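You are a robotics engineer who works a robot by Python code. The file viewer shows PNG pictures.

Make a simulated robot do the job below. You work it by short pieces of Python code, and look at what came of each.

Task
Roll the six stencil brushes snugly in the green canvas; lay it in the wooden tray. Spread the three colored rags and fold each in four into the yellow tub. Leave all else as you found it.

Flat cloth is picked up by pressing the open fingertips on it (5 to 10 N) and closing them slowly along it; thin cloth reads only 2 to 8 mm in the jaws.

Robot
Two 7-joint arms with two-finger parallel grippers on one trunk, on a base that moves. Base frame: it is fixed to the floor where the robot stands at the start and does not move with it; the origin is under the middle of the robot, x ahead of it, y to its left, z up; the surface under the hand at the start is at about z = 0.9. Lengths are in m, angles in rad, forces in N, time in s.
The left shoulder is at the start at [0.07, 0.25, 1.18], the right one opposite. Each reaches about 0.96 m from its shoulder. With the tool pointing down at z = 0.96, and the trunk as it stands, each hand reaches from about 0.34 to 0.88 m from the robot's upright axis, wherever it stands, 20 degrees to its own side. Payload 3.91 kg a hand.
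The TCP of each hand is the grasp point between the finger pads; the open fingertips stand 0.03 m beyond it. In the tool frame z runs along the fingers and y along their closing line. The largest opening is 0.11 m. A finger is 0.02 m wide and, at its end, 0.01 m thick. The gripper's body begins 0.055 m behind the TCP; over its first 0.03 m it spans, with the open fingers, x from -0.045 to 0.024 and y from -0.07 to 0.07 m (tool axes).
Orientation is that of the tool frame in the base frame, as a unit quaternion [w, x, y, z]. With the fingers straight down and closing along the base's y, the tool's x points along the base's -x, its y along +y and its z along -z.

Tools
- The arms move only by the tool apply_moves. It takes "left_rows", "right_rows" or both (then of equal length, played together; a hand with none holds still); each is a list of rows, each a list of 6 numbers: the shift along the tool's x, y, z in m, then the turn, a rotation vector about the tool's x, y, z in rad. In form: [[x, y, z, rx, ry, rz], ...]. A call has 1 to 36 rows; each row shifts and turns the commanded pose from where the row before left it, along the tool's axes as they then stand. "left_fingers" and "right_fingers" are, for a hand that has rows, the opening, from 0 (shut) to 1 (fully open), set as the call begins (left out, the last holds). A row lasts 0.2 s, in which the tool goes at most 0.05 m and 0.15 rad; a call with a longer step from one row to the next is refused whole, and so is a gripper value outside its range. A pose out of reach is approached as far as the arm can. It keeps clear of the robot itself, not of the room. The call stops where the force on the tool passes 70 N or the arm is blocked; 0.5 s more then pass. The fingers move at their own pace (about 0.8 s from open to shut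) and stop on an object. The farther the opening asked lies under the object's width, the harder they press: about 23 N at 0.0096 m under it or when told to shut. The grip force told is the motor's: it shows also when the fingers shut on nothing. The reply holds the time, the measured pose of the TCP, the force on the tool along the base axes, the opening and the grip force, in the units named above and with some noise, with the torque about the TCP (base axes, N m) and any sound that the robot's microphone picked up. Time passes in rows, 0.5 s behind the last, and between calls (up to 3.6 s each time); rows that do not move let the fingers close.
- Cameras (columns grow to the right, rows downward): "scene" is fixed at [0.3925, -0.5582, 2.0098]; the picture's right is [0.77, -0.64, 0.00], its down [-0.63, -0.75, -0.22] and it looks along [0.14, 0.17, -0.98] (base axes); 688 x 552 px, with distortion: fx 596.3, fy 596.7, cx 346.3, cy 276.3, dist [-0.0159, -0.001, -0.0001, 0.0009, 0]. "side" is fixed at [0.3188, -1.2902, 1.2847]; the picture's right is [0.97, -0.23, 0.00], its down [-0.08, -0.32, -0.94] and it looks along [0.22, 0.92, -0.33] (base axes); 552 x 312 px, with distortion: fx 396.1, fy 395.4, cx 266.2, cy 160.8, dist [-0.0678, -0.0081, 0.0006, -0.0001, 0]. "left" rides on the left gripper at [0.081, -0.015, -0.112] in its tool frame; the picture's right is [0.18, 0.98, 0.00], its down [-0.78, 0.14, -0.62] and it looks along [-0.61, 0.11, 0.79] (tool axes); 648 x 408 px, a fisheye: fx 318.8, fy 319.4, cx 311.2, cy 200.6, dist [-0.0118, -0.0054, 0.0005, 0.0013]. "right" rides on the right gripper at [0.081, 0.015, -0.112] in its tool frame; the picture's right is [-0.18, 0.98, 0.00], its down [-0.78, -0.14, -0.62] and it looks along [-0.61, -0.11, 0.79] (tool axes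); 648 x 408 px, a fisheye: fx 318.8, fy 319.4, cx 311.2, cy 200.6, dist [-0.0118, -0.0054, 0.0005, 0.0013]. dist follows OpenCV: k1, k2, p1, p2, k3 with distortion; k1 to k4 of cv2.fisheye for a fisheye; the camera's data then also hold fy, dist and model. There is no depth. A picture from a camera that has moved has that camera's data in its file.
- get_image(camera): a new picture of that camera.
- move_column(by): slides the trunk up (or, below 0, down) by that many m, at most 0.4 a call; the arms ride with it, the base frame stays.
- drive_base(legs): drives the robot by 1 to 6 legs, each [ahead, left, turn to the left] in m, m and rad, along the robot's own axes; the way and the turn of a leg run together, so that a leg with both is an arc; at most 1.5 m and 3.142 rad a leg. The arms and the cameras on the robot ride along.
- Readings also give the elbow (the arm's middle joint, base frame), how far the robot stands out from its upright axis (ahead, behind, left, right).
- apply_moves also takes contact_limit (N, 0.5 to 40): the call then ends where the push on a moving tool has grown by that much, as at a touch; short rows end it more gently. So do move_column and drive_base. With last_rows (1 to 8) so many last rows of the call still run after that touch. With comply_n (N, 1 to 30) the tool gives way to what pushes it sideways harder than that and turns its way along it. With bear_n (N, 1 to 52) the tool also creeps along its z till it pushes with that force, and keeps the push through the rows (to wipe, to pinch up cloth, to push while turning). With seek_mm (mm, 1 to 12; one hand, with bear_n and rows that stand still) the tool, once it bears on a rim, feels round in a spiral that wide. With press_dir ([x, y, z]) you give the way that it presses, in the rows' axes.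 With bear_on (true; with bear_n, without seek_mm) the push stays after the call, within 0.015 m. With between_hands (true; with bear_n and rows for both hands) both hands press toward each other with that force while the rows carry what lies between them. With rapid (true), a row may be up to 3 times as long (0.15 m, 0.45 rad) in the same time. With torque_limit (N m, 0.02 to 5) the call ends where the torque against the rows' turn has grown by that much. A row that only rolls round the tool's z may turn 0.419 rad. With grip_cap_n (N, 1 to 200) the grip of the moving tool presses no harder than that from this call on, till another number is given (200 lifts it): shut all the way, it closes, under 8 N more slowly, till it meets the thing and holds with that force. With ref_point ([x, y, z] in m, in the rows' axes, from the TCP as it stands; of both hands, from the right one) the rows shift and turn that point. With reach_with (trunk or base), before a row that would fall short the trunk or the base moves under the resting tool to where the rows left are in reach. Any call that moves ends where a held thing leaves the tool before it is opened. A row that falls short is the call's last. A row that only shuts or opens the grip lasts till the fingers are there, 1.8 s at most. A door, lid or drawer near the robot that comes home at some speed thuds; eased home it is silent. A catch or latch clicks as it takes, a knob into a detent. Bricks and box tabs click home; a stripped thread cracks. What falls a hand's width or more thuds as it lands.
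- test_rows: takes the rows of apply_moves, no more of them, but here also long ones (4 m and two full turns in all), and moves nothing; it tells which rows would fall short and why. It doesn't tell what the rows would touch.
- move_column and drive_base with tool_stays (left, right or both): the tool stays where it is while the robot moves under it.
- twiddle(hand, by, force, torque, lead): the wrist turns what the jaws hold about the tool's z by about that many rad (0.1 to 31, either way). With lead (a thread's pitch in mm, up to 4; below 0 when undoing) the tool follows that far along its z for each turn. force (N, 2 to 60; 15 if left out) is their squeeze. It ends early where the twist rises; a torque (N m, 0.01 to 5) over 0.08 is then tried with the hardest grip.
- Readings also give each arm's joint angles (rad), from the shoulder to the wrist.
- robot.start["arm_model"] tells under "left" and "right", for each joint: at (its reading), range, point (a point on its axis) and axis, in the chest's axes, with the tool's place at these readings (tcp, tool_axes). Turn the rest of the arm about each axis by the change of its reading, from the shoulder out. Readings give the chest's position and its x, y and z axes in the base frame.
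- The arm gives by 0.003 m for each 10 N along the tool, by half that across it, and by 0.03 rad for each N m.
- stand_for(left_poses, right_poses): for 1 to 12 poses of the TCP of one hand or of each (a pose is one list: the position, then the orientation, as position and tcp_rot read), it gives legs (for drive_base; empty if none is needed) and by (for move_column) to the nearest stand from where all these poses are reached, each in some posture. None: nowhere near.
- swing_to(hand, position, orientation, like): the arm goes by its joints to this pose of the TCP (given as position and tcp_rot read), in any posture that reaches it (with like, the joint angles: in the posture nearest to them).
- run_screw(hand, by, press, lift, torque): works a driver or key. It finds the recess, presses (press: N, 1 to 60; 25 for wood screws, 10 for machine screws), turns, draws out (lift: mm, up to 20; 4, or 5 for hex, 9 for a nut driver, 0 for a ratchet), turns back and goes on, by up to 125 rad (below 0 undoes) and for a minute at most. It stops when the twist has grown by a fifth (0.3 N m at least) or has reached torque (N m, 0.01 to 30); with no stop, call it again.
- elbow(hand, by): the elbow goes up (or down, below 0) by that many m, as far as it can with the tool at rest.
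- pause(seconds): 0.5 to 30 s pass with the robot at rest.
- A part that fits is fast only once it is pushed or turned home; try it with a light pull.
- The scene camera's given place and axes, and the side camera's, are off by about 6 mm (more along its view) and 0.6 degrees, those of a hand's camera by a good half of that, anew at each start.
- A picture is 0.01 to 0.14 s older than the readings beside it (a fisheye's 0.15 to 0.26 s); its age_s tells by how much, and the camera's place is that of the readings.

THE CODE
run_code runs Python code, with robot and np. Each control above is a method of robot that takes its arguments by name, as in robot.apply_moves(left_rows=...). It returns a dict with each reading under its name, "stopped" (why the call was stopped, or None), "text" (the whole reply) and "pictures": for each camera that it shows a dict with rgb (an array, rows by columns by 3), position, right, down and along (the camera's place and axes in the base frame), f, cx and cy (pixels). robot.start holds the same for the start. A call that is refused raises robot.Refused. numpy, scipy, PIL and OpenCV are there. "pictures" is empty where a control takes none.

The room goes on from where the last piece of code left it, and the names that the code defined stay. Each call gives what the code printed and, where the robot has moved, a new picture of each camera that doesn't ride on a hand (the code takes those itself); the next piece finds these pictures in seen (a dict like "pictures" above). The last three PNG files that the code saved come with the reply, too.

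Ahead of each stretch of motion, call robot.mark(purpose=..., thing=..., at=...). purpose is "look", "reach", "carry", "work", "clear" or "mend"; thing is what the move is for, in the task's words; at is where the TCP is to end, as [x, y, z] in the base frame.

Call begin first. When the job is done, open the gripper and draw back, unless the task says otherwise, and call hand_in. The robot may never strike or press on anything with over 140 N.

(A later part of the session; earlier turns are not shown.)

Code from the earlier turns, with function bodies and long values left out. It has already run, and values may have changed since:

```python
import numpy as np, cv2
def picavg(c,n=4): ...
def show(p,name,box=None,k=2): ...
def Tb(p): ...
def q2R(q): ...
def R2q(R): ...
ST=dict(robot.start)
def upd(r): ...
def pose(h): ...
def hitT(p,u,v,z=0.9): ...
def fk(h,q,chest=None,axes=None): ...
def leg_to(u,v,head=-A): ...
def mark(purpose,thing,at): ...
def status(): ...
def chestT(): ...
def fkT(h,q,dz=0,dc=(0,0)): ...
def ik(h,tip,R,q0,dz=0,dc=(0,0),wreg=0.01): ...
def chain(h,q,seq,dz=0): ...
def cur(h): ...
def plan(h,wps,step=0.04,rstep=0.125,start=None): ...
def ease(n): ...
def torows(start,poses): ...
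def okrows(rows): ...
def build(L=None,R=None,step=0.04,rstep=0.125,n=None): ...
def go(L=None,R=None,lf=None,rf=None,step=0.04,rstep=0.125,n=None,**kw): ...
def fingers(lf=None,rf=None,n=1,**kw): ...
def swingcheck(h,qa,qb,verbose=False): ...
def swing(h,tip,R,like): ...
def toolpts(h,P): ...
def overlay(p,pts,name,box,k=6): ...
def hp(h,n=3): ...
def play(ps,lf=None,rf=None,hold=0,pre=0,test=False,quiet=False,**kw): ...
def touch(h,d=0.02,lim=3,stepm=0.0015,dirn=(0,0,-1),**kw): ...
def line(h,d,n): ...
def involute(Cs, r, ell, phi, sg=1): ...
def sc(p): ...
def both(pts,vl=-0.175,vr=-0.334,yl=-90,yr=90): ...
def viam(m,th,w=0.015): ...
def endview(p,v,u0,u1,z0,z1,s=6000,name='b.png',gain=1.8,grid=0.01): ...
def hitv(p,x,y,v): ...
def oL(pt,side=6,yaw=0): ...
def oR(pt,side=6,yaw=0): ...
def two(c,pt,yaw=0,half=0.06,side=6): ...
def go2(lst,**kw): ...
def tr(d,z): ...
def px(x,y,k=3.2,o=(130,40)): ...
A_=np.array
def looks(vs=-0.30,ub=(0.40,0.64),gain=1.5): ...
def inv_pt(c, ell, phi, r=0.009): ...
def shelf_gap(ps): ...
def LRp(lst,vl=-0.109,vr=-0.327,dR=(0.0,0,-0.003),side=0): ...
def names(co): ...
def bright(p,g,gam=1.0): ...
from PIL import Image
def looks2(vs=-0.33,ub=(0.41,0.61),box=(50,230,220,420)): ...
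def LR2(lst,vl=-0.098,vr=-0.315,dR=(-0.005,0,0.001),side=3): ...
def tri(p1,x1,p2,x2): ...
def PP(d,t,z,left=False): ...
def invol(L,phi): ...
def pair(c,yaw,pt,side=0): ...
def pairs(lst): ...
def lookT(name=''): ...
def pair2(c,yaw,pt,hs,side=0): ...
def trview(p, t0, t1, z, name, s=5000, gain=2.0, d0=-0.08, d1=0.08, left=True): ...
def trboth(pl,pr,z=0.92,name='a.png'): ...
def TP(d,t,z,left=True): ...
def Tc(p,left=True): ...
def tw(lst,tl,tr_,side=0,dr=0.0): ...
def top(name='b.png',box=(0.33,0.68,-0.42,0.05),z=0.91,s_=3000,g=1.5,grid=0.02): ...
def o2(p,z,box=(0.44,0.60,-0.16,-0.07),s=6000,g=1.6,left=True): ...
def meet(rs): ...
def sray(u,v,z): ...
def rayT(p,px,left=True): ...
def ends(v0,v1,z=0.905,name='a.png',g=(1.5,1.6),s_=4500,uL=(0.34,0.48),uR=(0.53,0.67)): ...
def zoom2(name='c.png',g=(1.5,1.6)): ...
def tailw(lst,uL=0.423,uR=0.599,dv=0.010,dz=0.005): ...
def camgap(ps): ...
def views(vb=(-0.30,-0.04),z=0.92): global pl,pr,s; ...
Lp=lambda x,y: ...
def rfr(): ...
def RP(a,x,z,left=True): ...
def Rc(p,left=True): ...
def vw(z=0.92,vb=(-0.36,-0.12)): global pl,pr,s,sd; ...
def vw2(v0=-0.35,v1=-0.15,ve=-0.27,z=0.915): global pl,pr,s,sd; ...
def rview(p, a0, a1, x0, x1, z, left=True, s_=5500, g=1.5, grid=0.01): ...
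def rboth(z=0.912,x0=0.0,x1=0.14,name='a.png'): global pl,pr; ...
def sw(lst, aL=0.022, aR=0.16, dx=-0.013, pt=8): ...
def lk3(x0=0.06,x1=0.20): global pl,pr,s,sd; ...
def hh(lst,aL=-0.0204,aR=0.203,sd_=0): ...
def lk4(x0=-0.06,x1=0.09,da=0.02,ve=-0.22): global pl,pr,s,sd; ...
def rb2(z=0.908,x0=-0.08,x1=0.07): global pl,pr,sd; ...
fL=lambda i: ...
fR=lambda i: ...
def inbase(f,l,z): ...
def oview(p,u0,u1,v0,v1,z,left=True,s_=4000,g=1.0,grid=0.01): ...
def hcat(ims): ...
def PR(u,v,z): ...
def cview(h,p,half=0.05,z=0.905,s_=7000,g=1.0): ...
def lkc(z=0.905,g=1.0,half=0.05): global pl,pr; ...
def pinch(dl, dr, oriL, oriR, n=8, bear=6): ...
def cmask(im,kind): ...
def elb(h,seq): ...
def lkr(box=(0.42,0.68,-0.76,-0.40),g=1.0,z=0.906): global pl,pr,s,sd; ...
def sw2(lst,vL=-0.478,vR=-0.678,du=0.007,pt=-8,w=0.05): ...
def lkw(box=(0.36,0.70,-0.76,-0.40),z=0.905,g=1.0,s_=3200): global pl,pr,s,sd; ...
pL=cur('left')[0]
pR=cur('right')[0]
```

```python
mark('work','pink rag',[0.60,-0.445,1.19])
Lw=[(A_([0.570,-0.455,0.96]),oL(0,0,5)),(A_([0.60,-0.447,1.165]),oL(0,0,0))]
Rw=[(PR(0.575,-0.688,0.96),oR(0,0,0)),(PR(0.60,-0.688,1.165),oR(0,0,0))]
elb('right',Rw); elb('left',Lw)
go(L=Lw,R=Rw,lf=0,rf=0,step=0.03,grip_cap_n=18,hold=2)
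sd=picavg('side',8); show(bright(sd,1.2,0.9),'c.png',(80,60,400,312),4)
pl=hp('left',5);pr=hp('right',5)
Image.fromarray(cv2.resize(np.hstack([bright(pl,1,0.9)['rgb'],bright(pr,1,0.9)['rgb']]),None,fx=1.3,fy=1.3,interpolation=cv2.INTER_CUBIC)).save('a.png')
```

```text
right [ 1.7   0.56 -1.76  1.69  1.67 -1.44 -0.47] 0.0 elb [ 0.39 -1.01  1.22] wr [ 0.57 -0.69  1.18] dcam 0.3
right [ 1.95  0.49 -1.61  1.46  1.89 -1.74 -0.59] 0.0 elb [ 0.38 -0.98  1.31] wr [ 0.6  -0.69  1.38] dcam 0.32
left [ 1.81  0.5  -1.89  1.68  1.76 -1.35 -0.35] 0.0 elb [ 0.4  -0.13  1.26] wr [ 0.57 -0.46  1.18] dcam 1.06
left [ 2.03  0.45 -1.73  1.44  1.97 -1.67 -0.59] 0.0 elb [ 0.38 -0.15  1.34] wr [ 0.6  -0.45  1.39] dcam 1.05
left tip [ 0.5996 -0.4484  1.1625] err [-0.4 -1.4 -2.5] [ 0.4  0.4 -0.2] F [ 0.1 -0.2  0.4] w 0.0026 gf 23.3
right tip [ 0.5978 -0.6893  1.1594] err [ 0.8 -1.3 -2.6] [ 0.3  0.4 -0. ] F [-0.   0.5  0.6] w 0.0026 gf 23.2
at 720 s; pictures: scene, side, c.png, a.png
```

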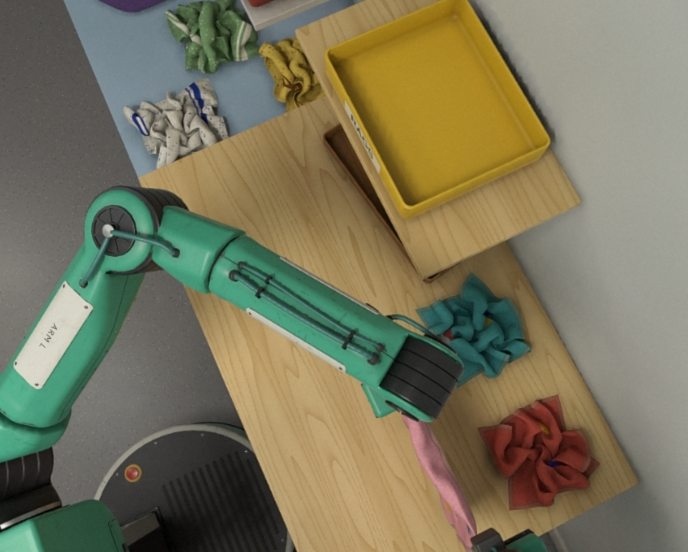

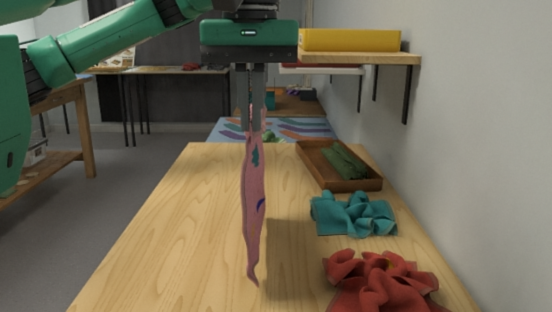

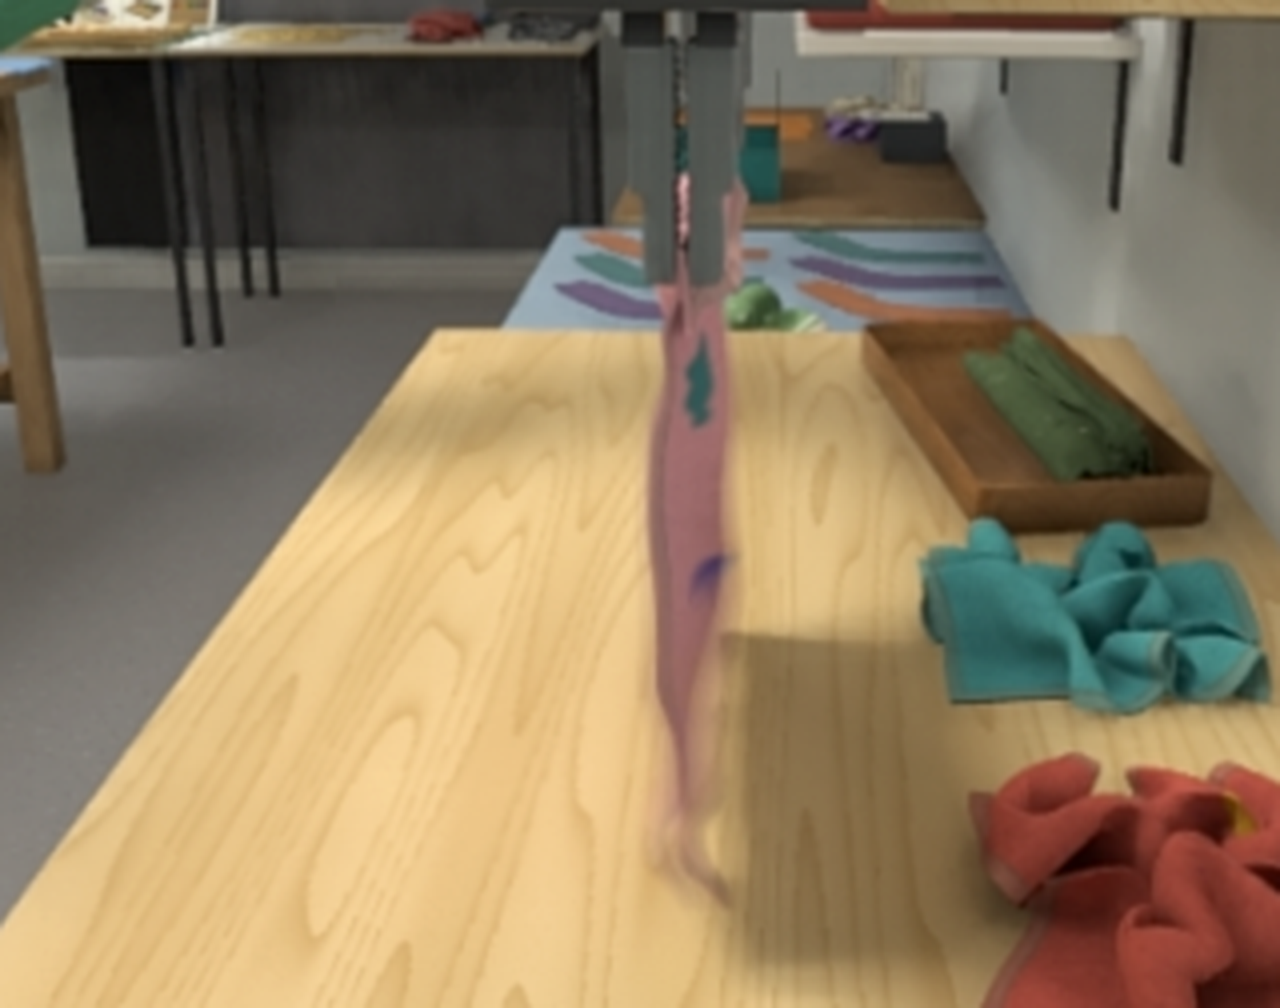

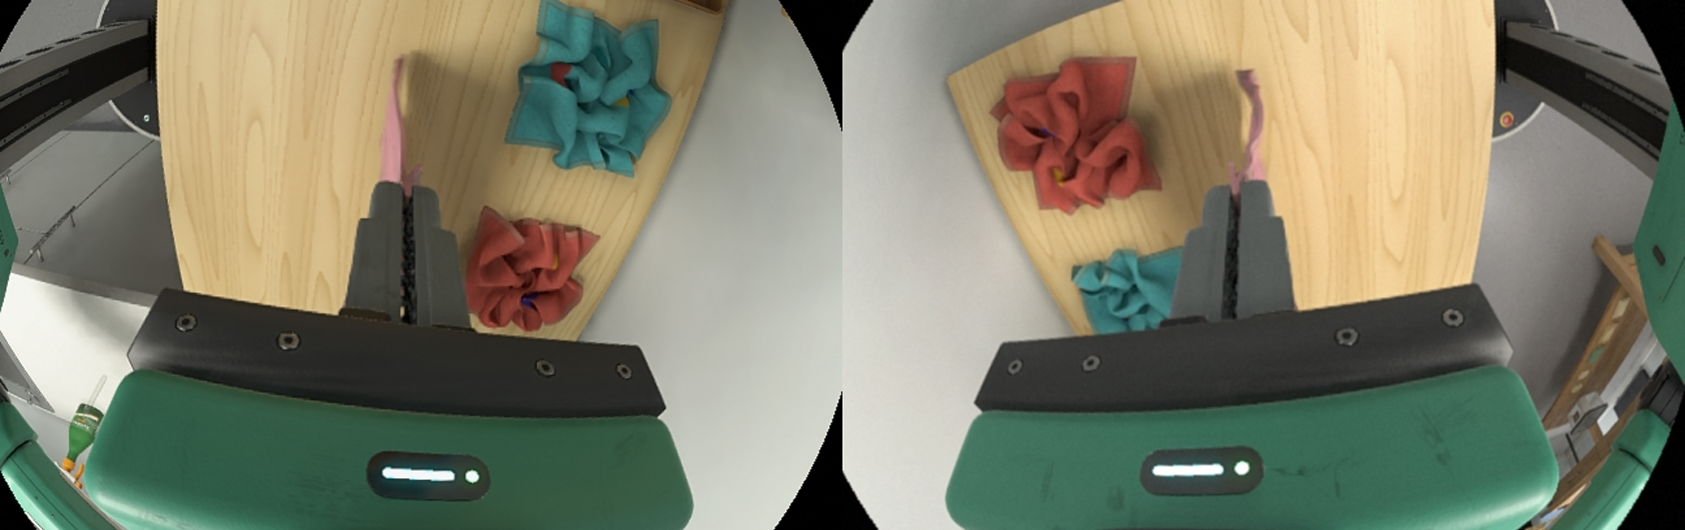

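```python
mark('work','pink rag',[0.445,-0.447,1.035])
vL,vR=-0.447,-0.688
def both(pts,vL,vR,pl_=0,pr_=0):
    return dict(L=[(A_([u,vL,z]),oL(pl_,0,0)) for u,z in pts],R=[(PR(u,vR,z),oR(pr_,0,0)) for u,z in pts])
pts=[(0.603,1.14),(0.56,1.11),(0.445,1.003)]
elb('right',both(pts,vL,vR)['R'])
go(**both(pts,vL,vR),step=0.016,hold=1)
lkw((0.38,0.68,-0.74,-0.40))
```

```text
right [ 1.92  0.5  -1.62  1.48  1.86 -1.71 -0.58] 0.0 elb [ 0.38 -0.98  1.3 ] wr [ 0.6  -0.69  1.36] dcam 0.31
right [ 1.9   0.57 -1.63  1.67  1.86 -1.65 -0.47] 0.0 elb [ 0.37 -1.01  1.29] wr [ 0.56 -0.69  1.33] dcam 0.3
right [ 1.79  0.69 -1.7   2.11  1.72 -1.49 -0.18] 0.0 elb [ 0.36 -1.05  1.25] wr [ 0.44 -0.69  1.22] dcam 0.3
left tip [ 0.446  -0.4472  1.0022] err [ 1.  -0.2 -0.8] [-0.  -0.4 -0. ] F [-0.1 -0.3  0.5] w 0.0026 gf 23.1
right tip [ 0.4423 -0.6876  0.9994] err [ 0.3  0.4 -0.6] [ 0.1  0.1 -0.2] F [-0.1  0.9  0.8] w 0.0026 gf 22.4
at 724 s; pictures: scene, side, a.png, b.png, c.png
```

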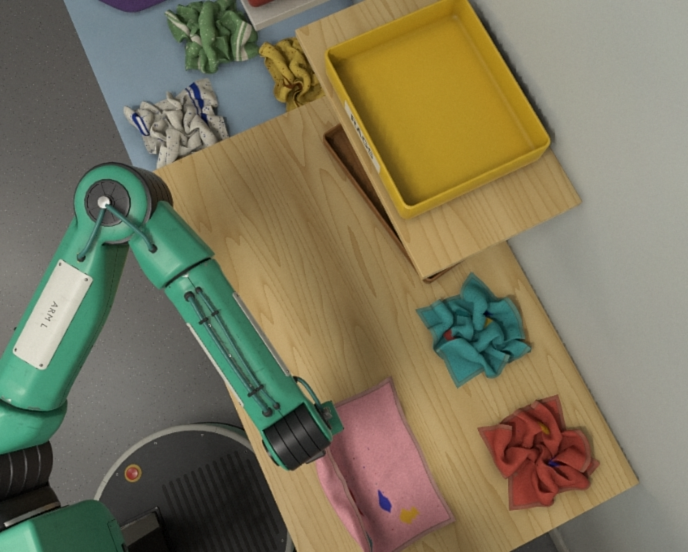

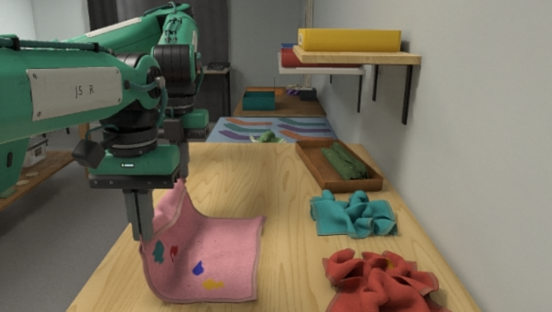

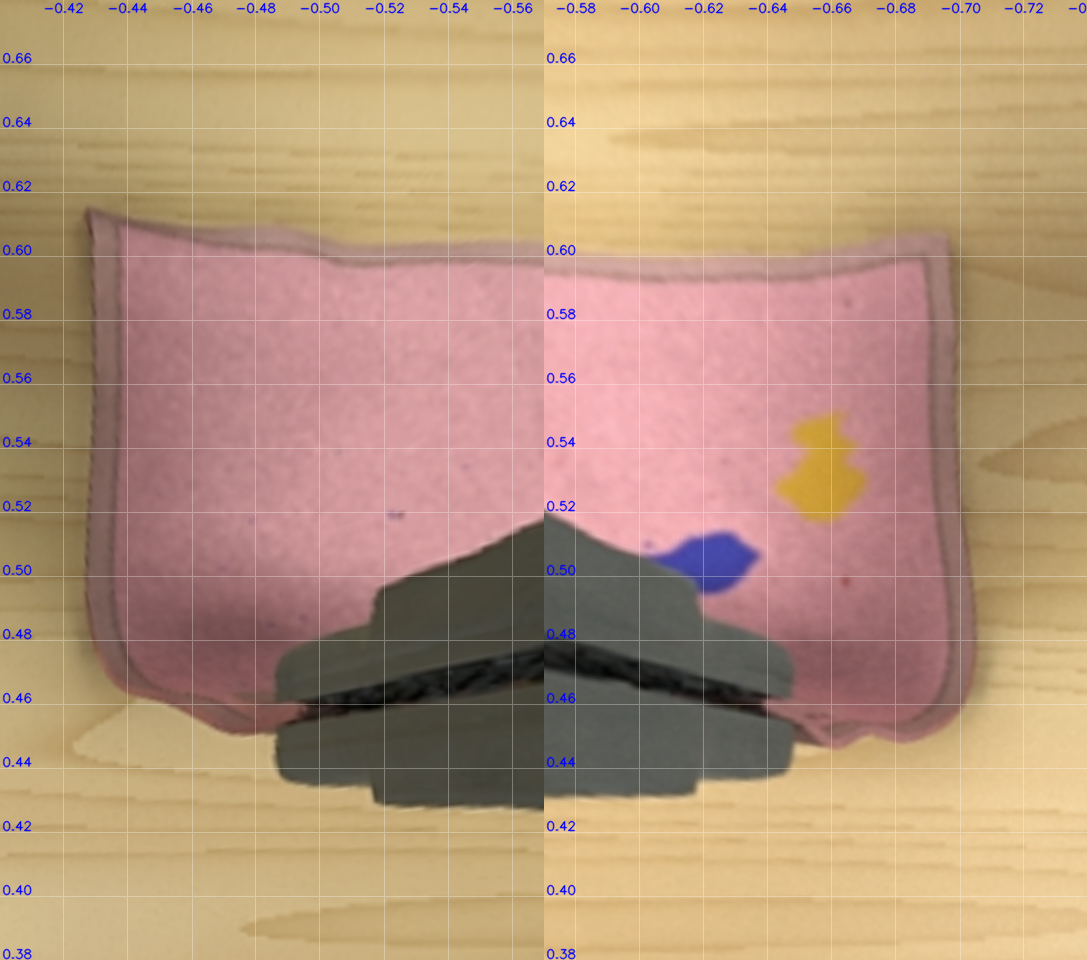

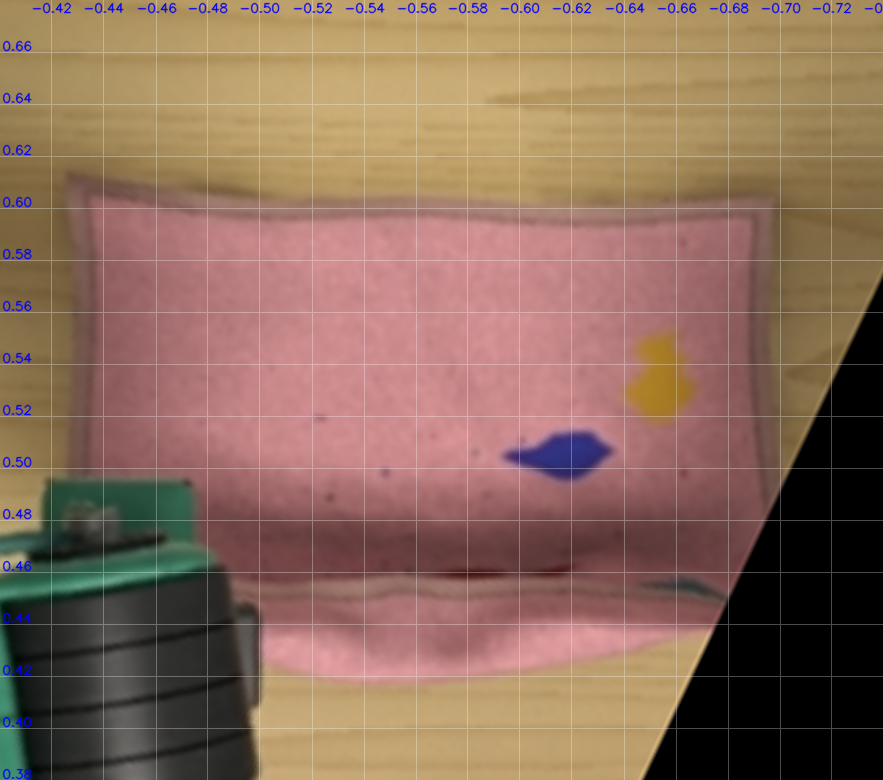

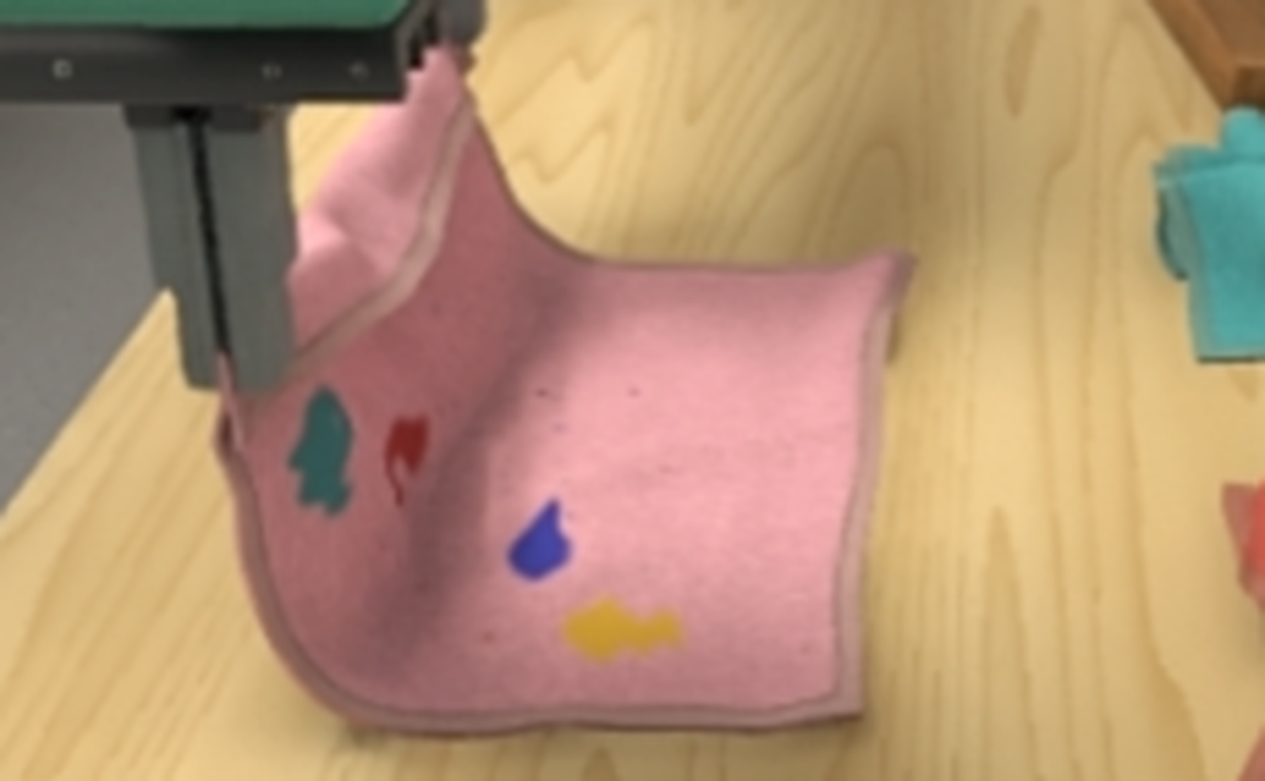

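```python
mark('work','pink rag',[0.556,-0.443,0.945])
vL,vR=-0.442,-0.685
pts=[(0.48,0.995),(0.53,0.975),(0.566,0.948),(0.564,0.932),(0.555,0.915)]
go(**both(pts,vL,vR),step=0.014,hold=1)
lkw((0.40,0.66,-0.74,-0.40))
```

```text
left tip [ 0.5541 -0.4422  0.915 ] err [-0.9 -0.2  0. ] [ 0.2  0.1 -0.1] F [-0.3 -0.3  1.4] w 0.0026 gf 22.6
right tip [ 0.5523 -0.6852  0.9129] err [ 0.3 -0.2  0.9] [-0.1 -0.3  0.3] F [-0.2  0.9  2.1] w 0.0026 gf 23.1
at 728 s; pictures: scene, side, a.png, b.png, c.png
```

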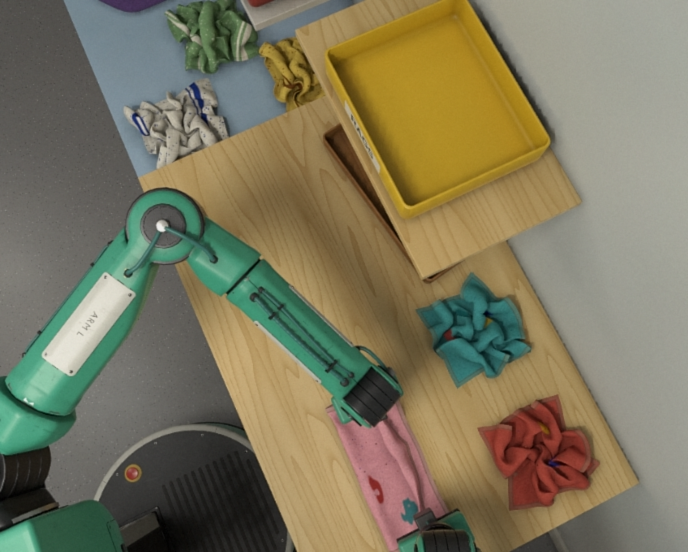

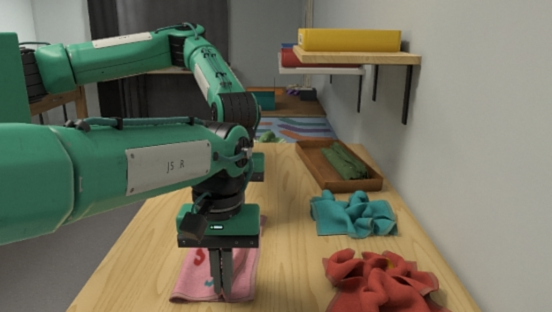

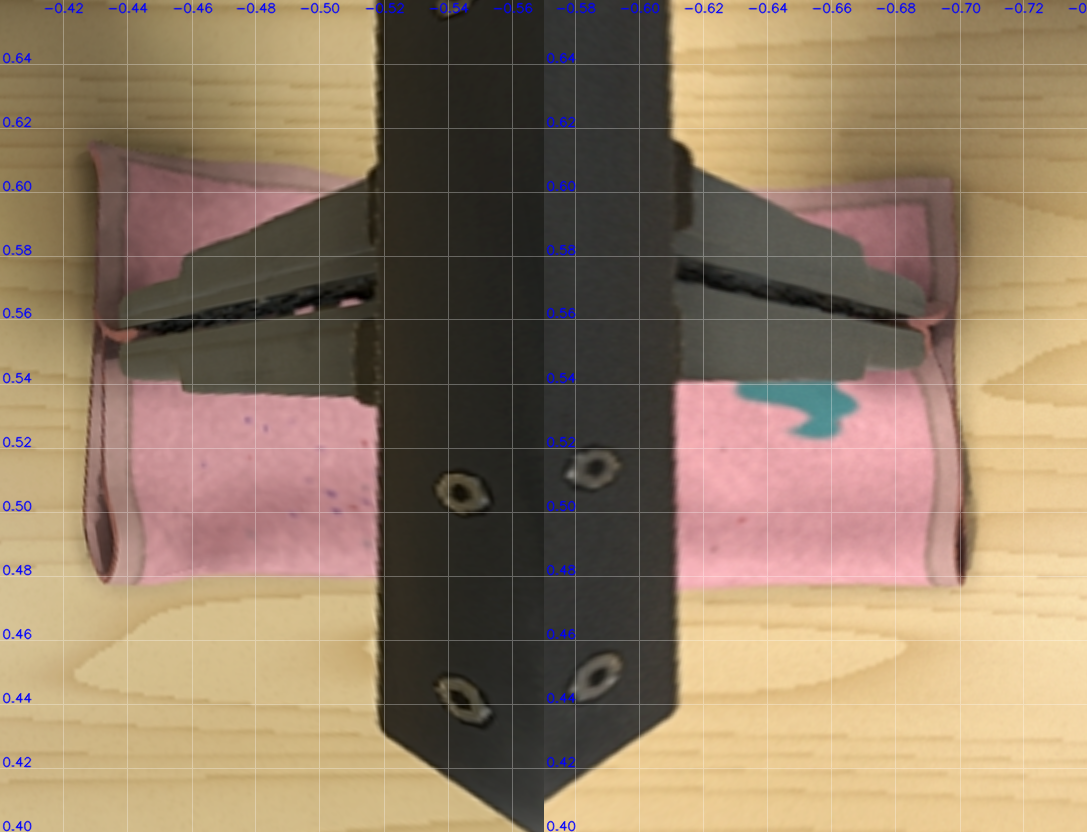

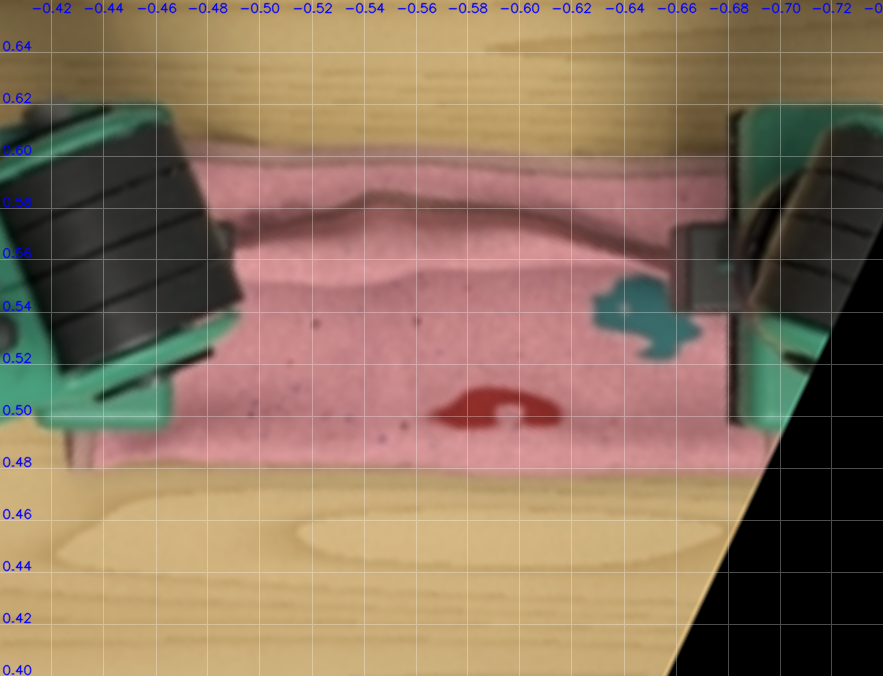

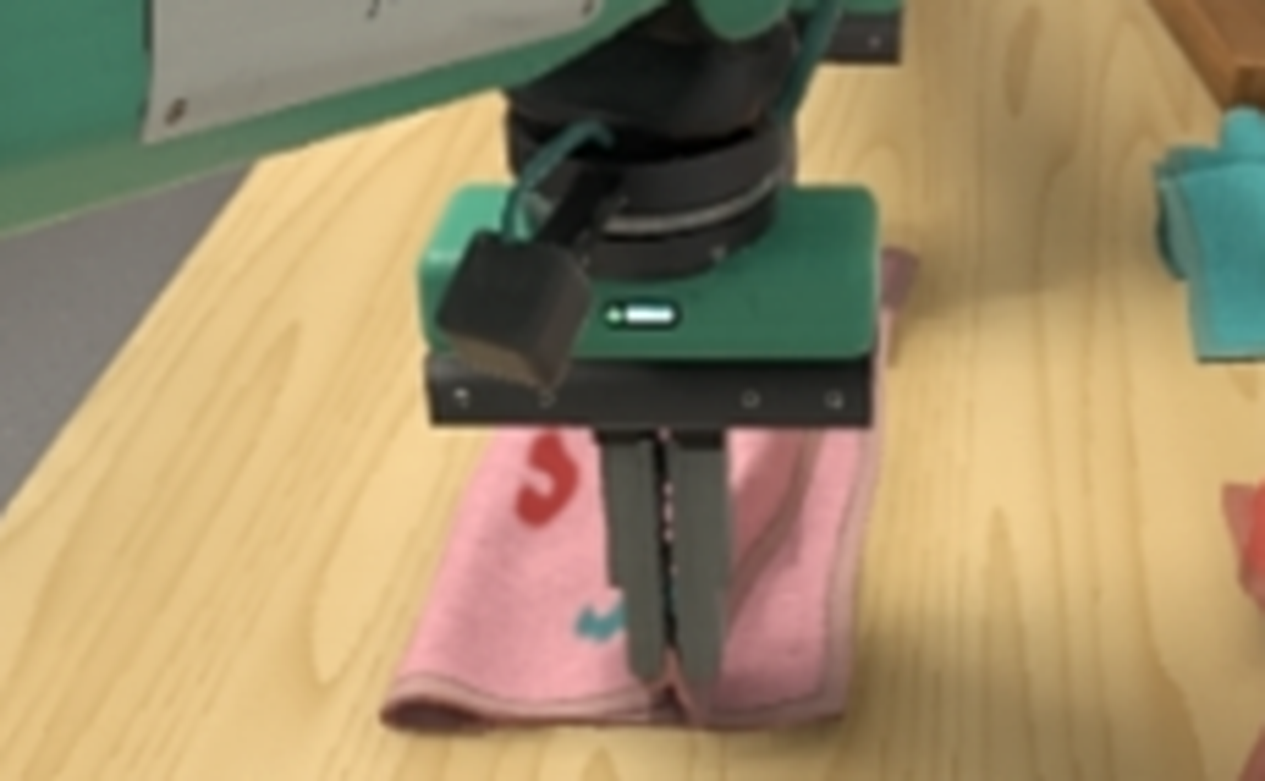

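```python
mark('work','pink rag',[0.575,-0.442,0.936])
go(**both([(0.552,0.9065)],vL,vR),n=2)
for w in (0.018,0.034):
    ps={h:line(h,[0.008,0,0],1)+line(h,[0.008,0,0],1) for h in('left','right')}
    r=play(ps,lf=w,rf=w,bear_n=3)
lkc(0.906,half=0.06)
sd=picavg('side',8); show(bright(sd,1.2,0.9),'c.png',(100,170,330,312),5.5)
```

```text
left tip [ 0.5525 -0.442   0.9077] err [0.5 0.  1.2] [-0.4  0.3 -0. ] F [-0.5 -0.2  2.5] w 0.0026 gf 22.9
right tip [ 0.5488 -0.6855  0.9048] err [-0.2 -0.5  1.3] [ 0.1  0.2 -0.2] F [-0.4  1.1  4.9] w 0.0026 gf 23.1
left tip [ 0.5606 -0.4418  0.9071] err [ 0.1  0.2 -0.6] [0.1 0.1 0.6] F [-0.9  0.2  3.2] w 0.0184 gf 0.0
right tip [ 0.5565 -0.6855  0.9047] err [-0.2 -0.  -0.1] [-0.4  0.3  0. ] F [-1.5  0.5  4.1] w 0.0182 gf 0.1
left tip [ 0.5684 -0.4416  0.9074] err [-0.2  0.2  0.3] [-0.1 -0.1 -0.6] F [-0.9 -0.2  2.9] w 0.0342 gf 0.1
right tip [ 0.5646 -0.6854  0.9048] err [0.1 0.1 0.1] [0. 0. 0.] F [-1.3  0.6  3.4] w 0.0342 gf 0.0
at 730 s; pictures: scene, side, a.png, b.png, c.png
```

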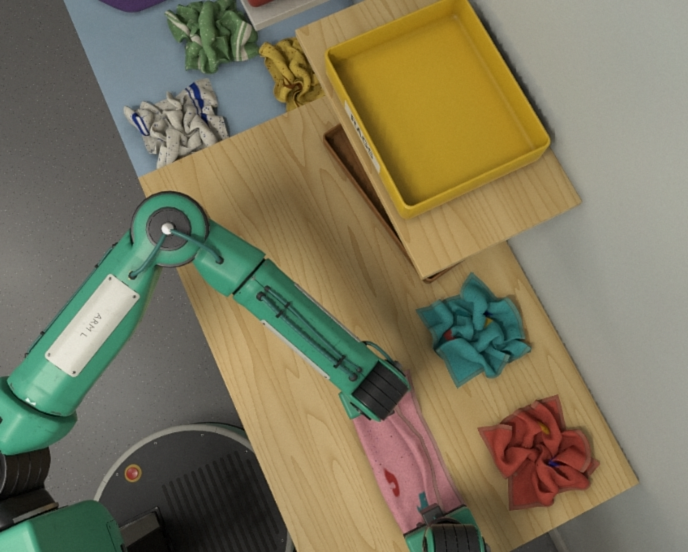

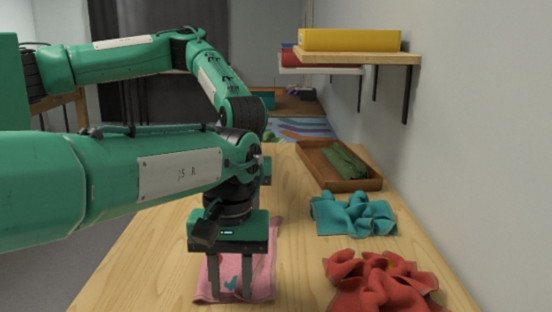

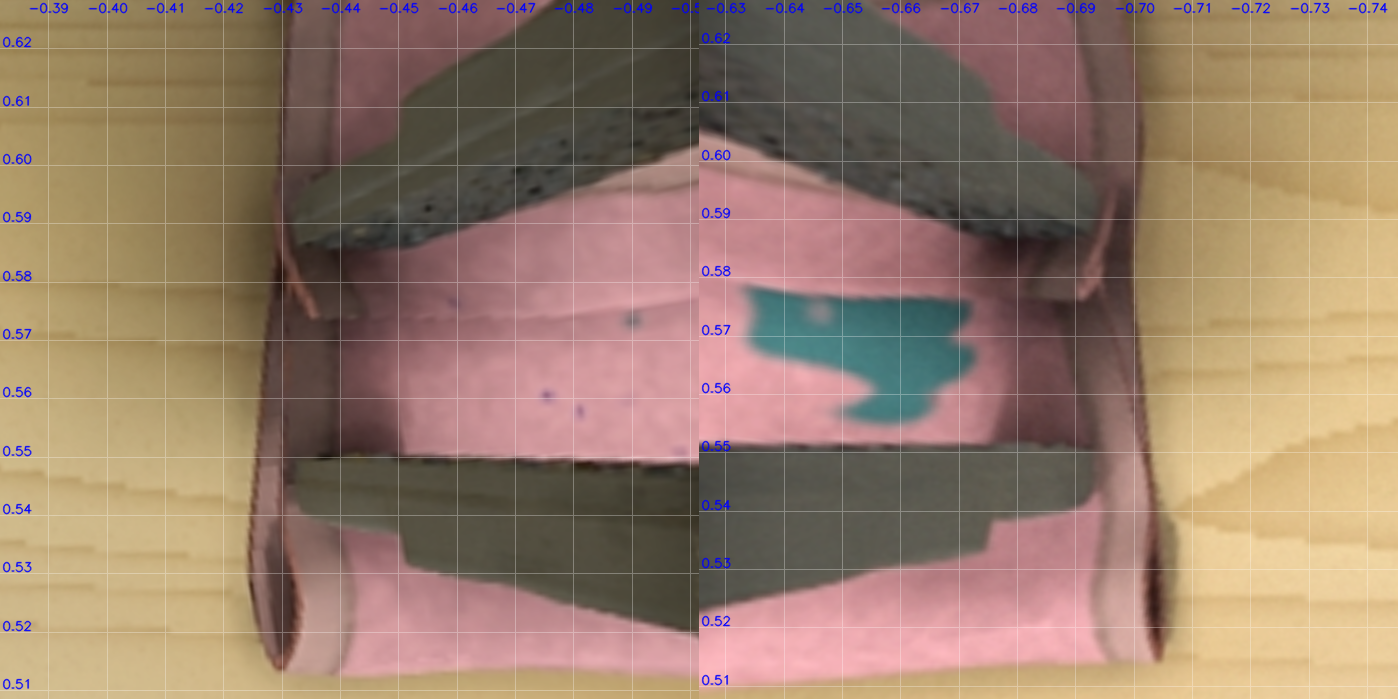

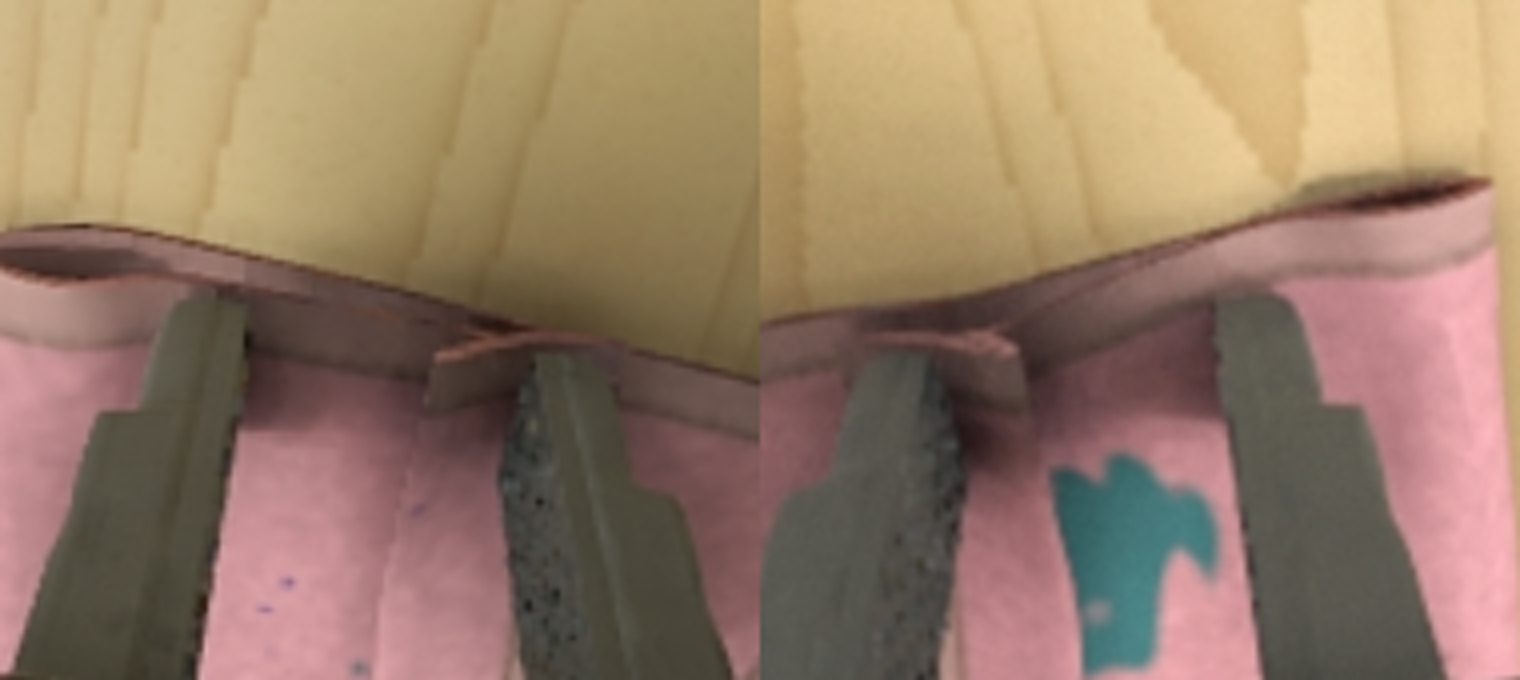

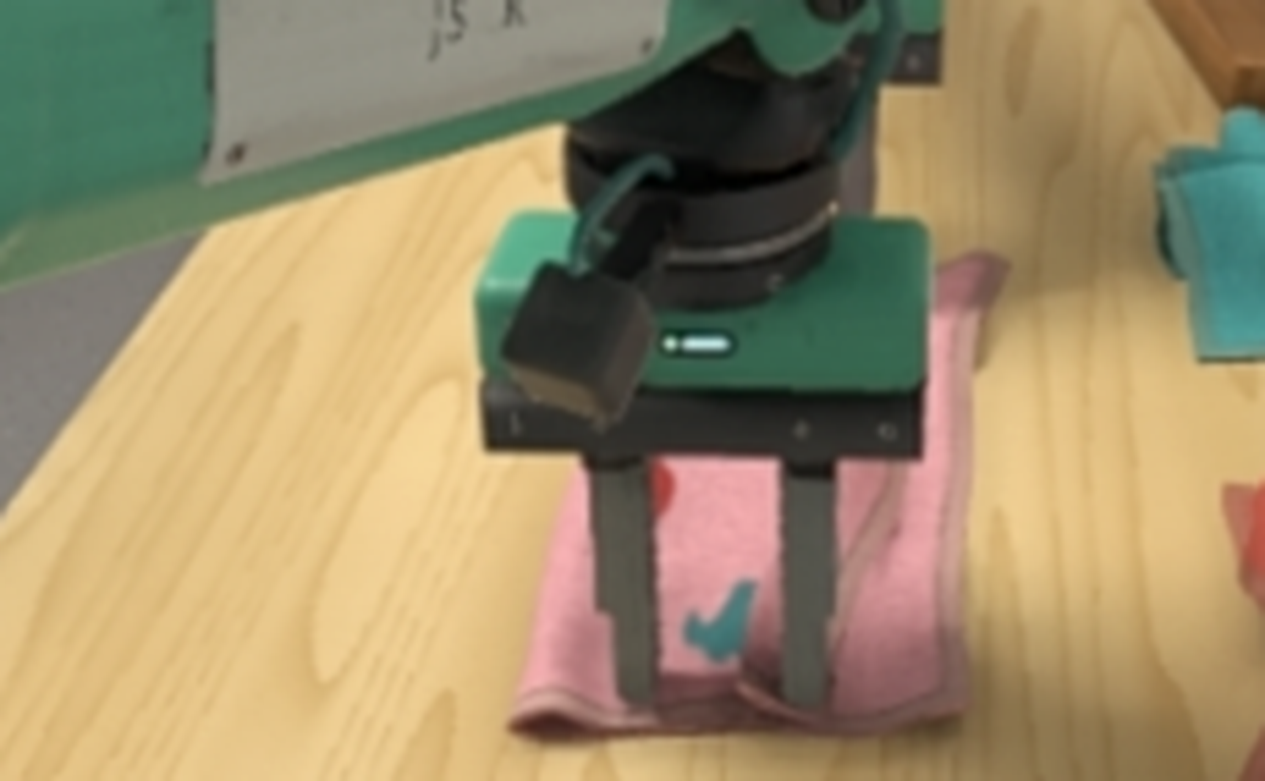

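```python
mark('work','pink rag',[0.57,-0.442,0.955])
go(**both([(0.570,0.925)],vL,vR),n=3,hold=1)
lkc(0.906,half=0.08)
sd=picavg('side',8); show(bright(sd,1.2,0.9),'c.png',(100,170,330,312),5.5)
```

```text
left tip [ 0.5703 -0.4424  0.9244] err [ 0.3 -0.4 -0.6] [-0.1 -0.2 -0. ] F [-0.6 -0.2  0.4] w 0.0344 gf 0.1
right tip [ 0.5668 -0.6855  0.9204] err [-0.2 -0.5 -1.6] [ 0.1 -0.1 -0.2] F [-0.   0.5  0.8] w 0.0342 gf 0.1
at 732 s; pictures: scene, side, a.png, b.png, c.png
```

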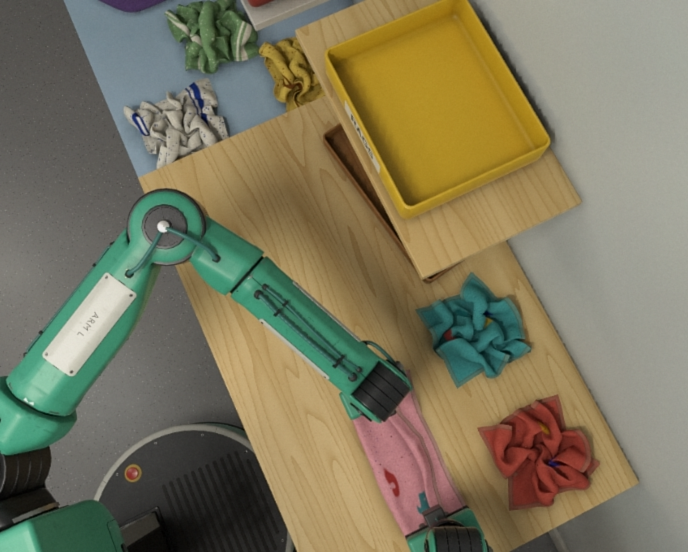

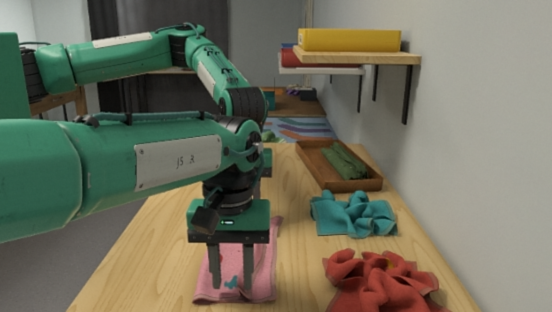

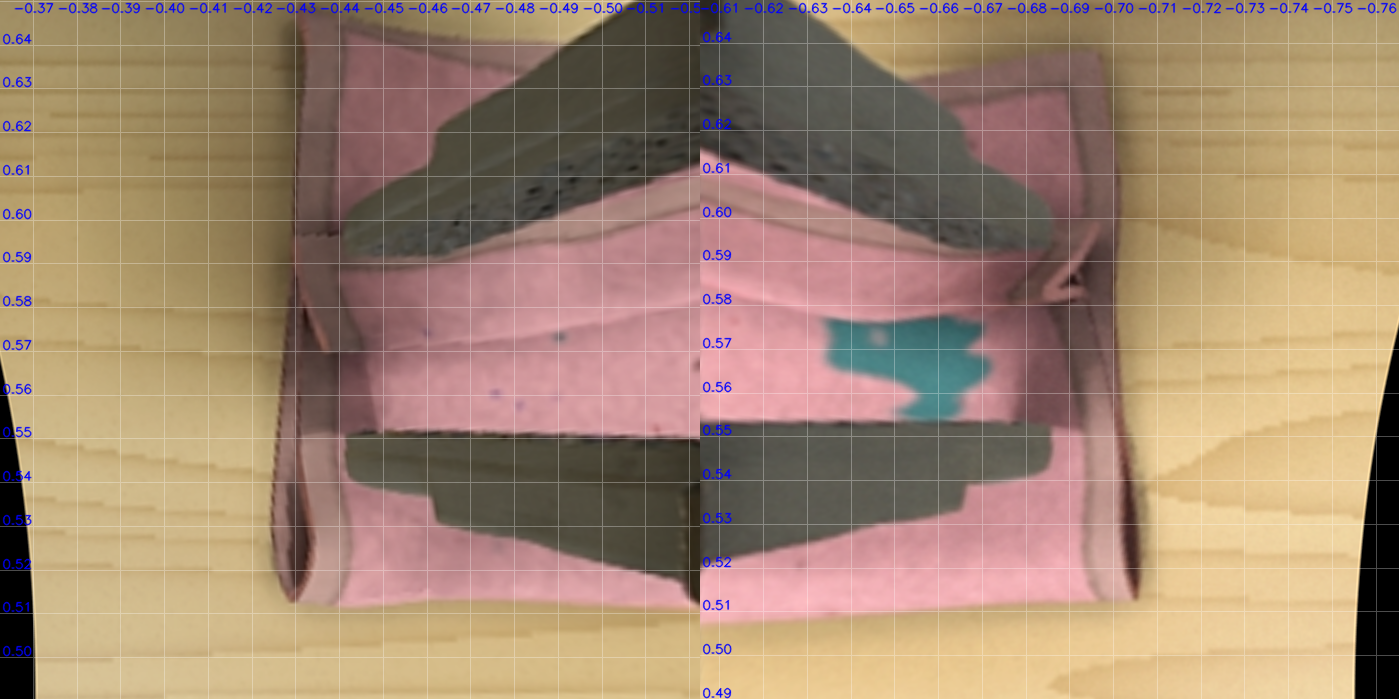

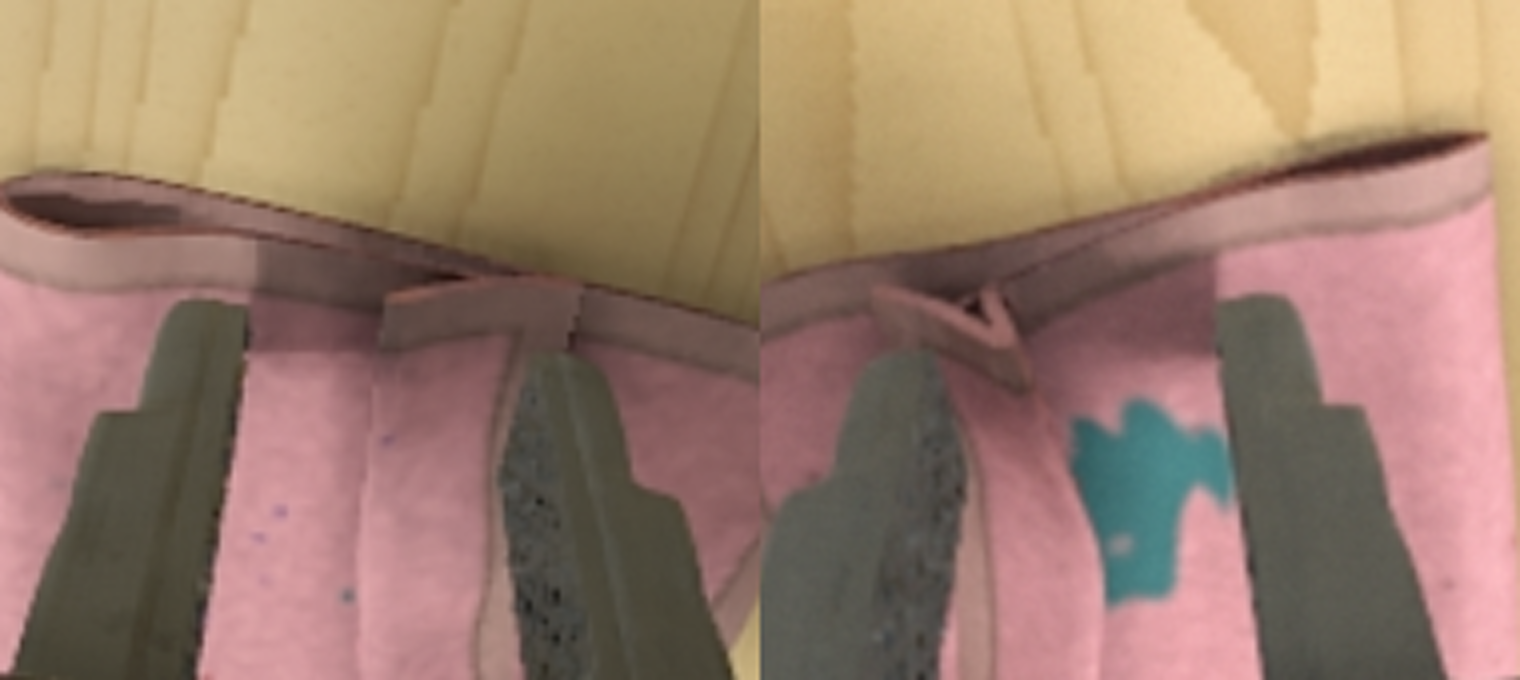

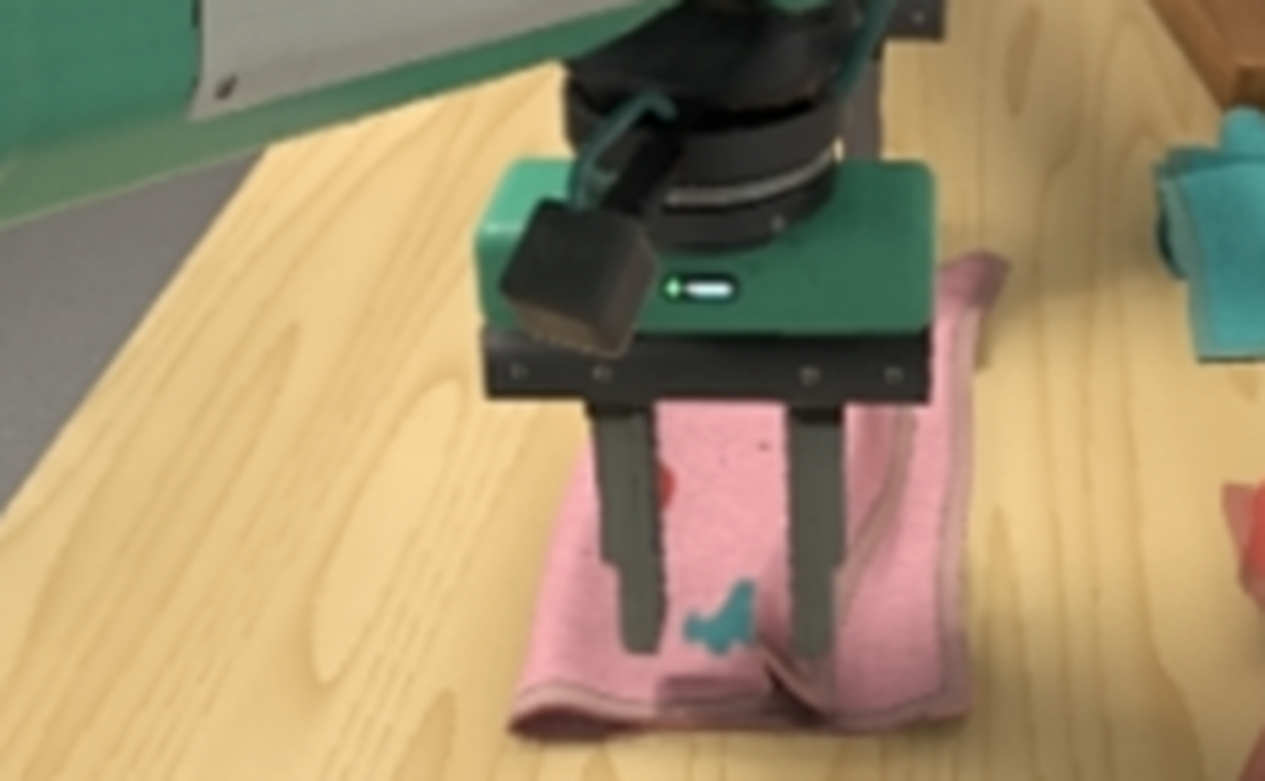

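```python
mark('mend','pink rag',[0.551,-0.442,0.937])
go(**both([(0.553,0.926),(0.550,0.915),(0.550,0.9075)],vL,vR,-5.2,-4.5),lf=0.0125,rf=0.0125,step=0.012)
r=play({h:[cur(h)]*2 for h in('left','right')},bear_n=3)
for h in('left','right'): print(h,Tb(ST[h+'_ft_torque']).round(3))
lkc(0.906,half=0.08)
```

```text
left tip [ 0.549  -0.4417  0.9077] err [-1.   0.3  0.2] [0.2 0.1 0.4] F [-0.1 -0.1  0.6] w 0.0125 gf 0.0
right tip [ 0.5467 -0.6848  0.905 ] err [-0.3  0.2  0.5] [ 0.  -0.3  0.4] F [-0.2  0.5  0.9] w 0.0125 gf 0.0
left tip [ 0.5496 -0.442   0.907 ] err [ 0.6 -0.3 -0.7] [0. 0. 0.] F [-0.1  0.2  1.9] w 0.0125 gf 0.0
right tip [ 0.5471 -0.6849  0.9042] err [ 0.3 -0.1 -0.8] [0. 0. 0.] F [-0.4  0.2  1.3] w 0.0125 gf 0.0
left [ 0.037 -0.063 -0.01 ]
right [-0.082 -0.042 -0.01 ]
at 734 s; pictures: scene, side, a.png, b.png
```

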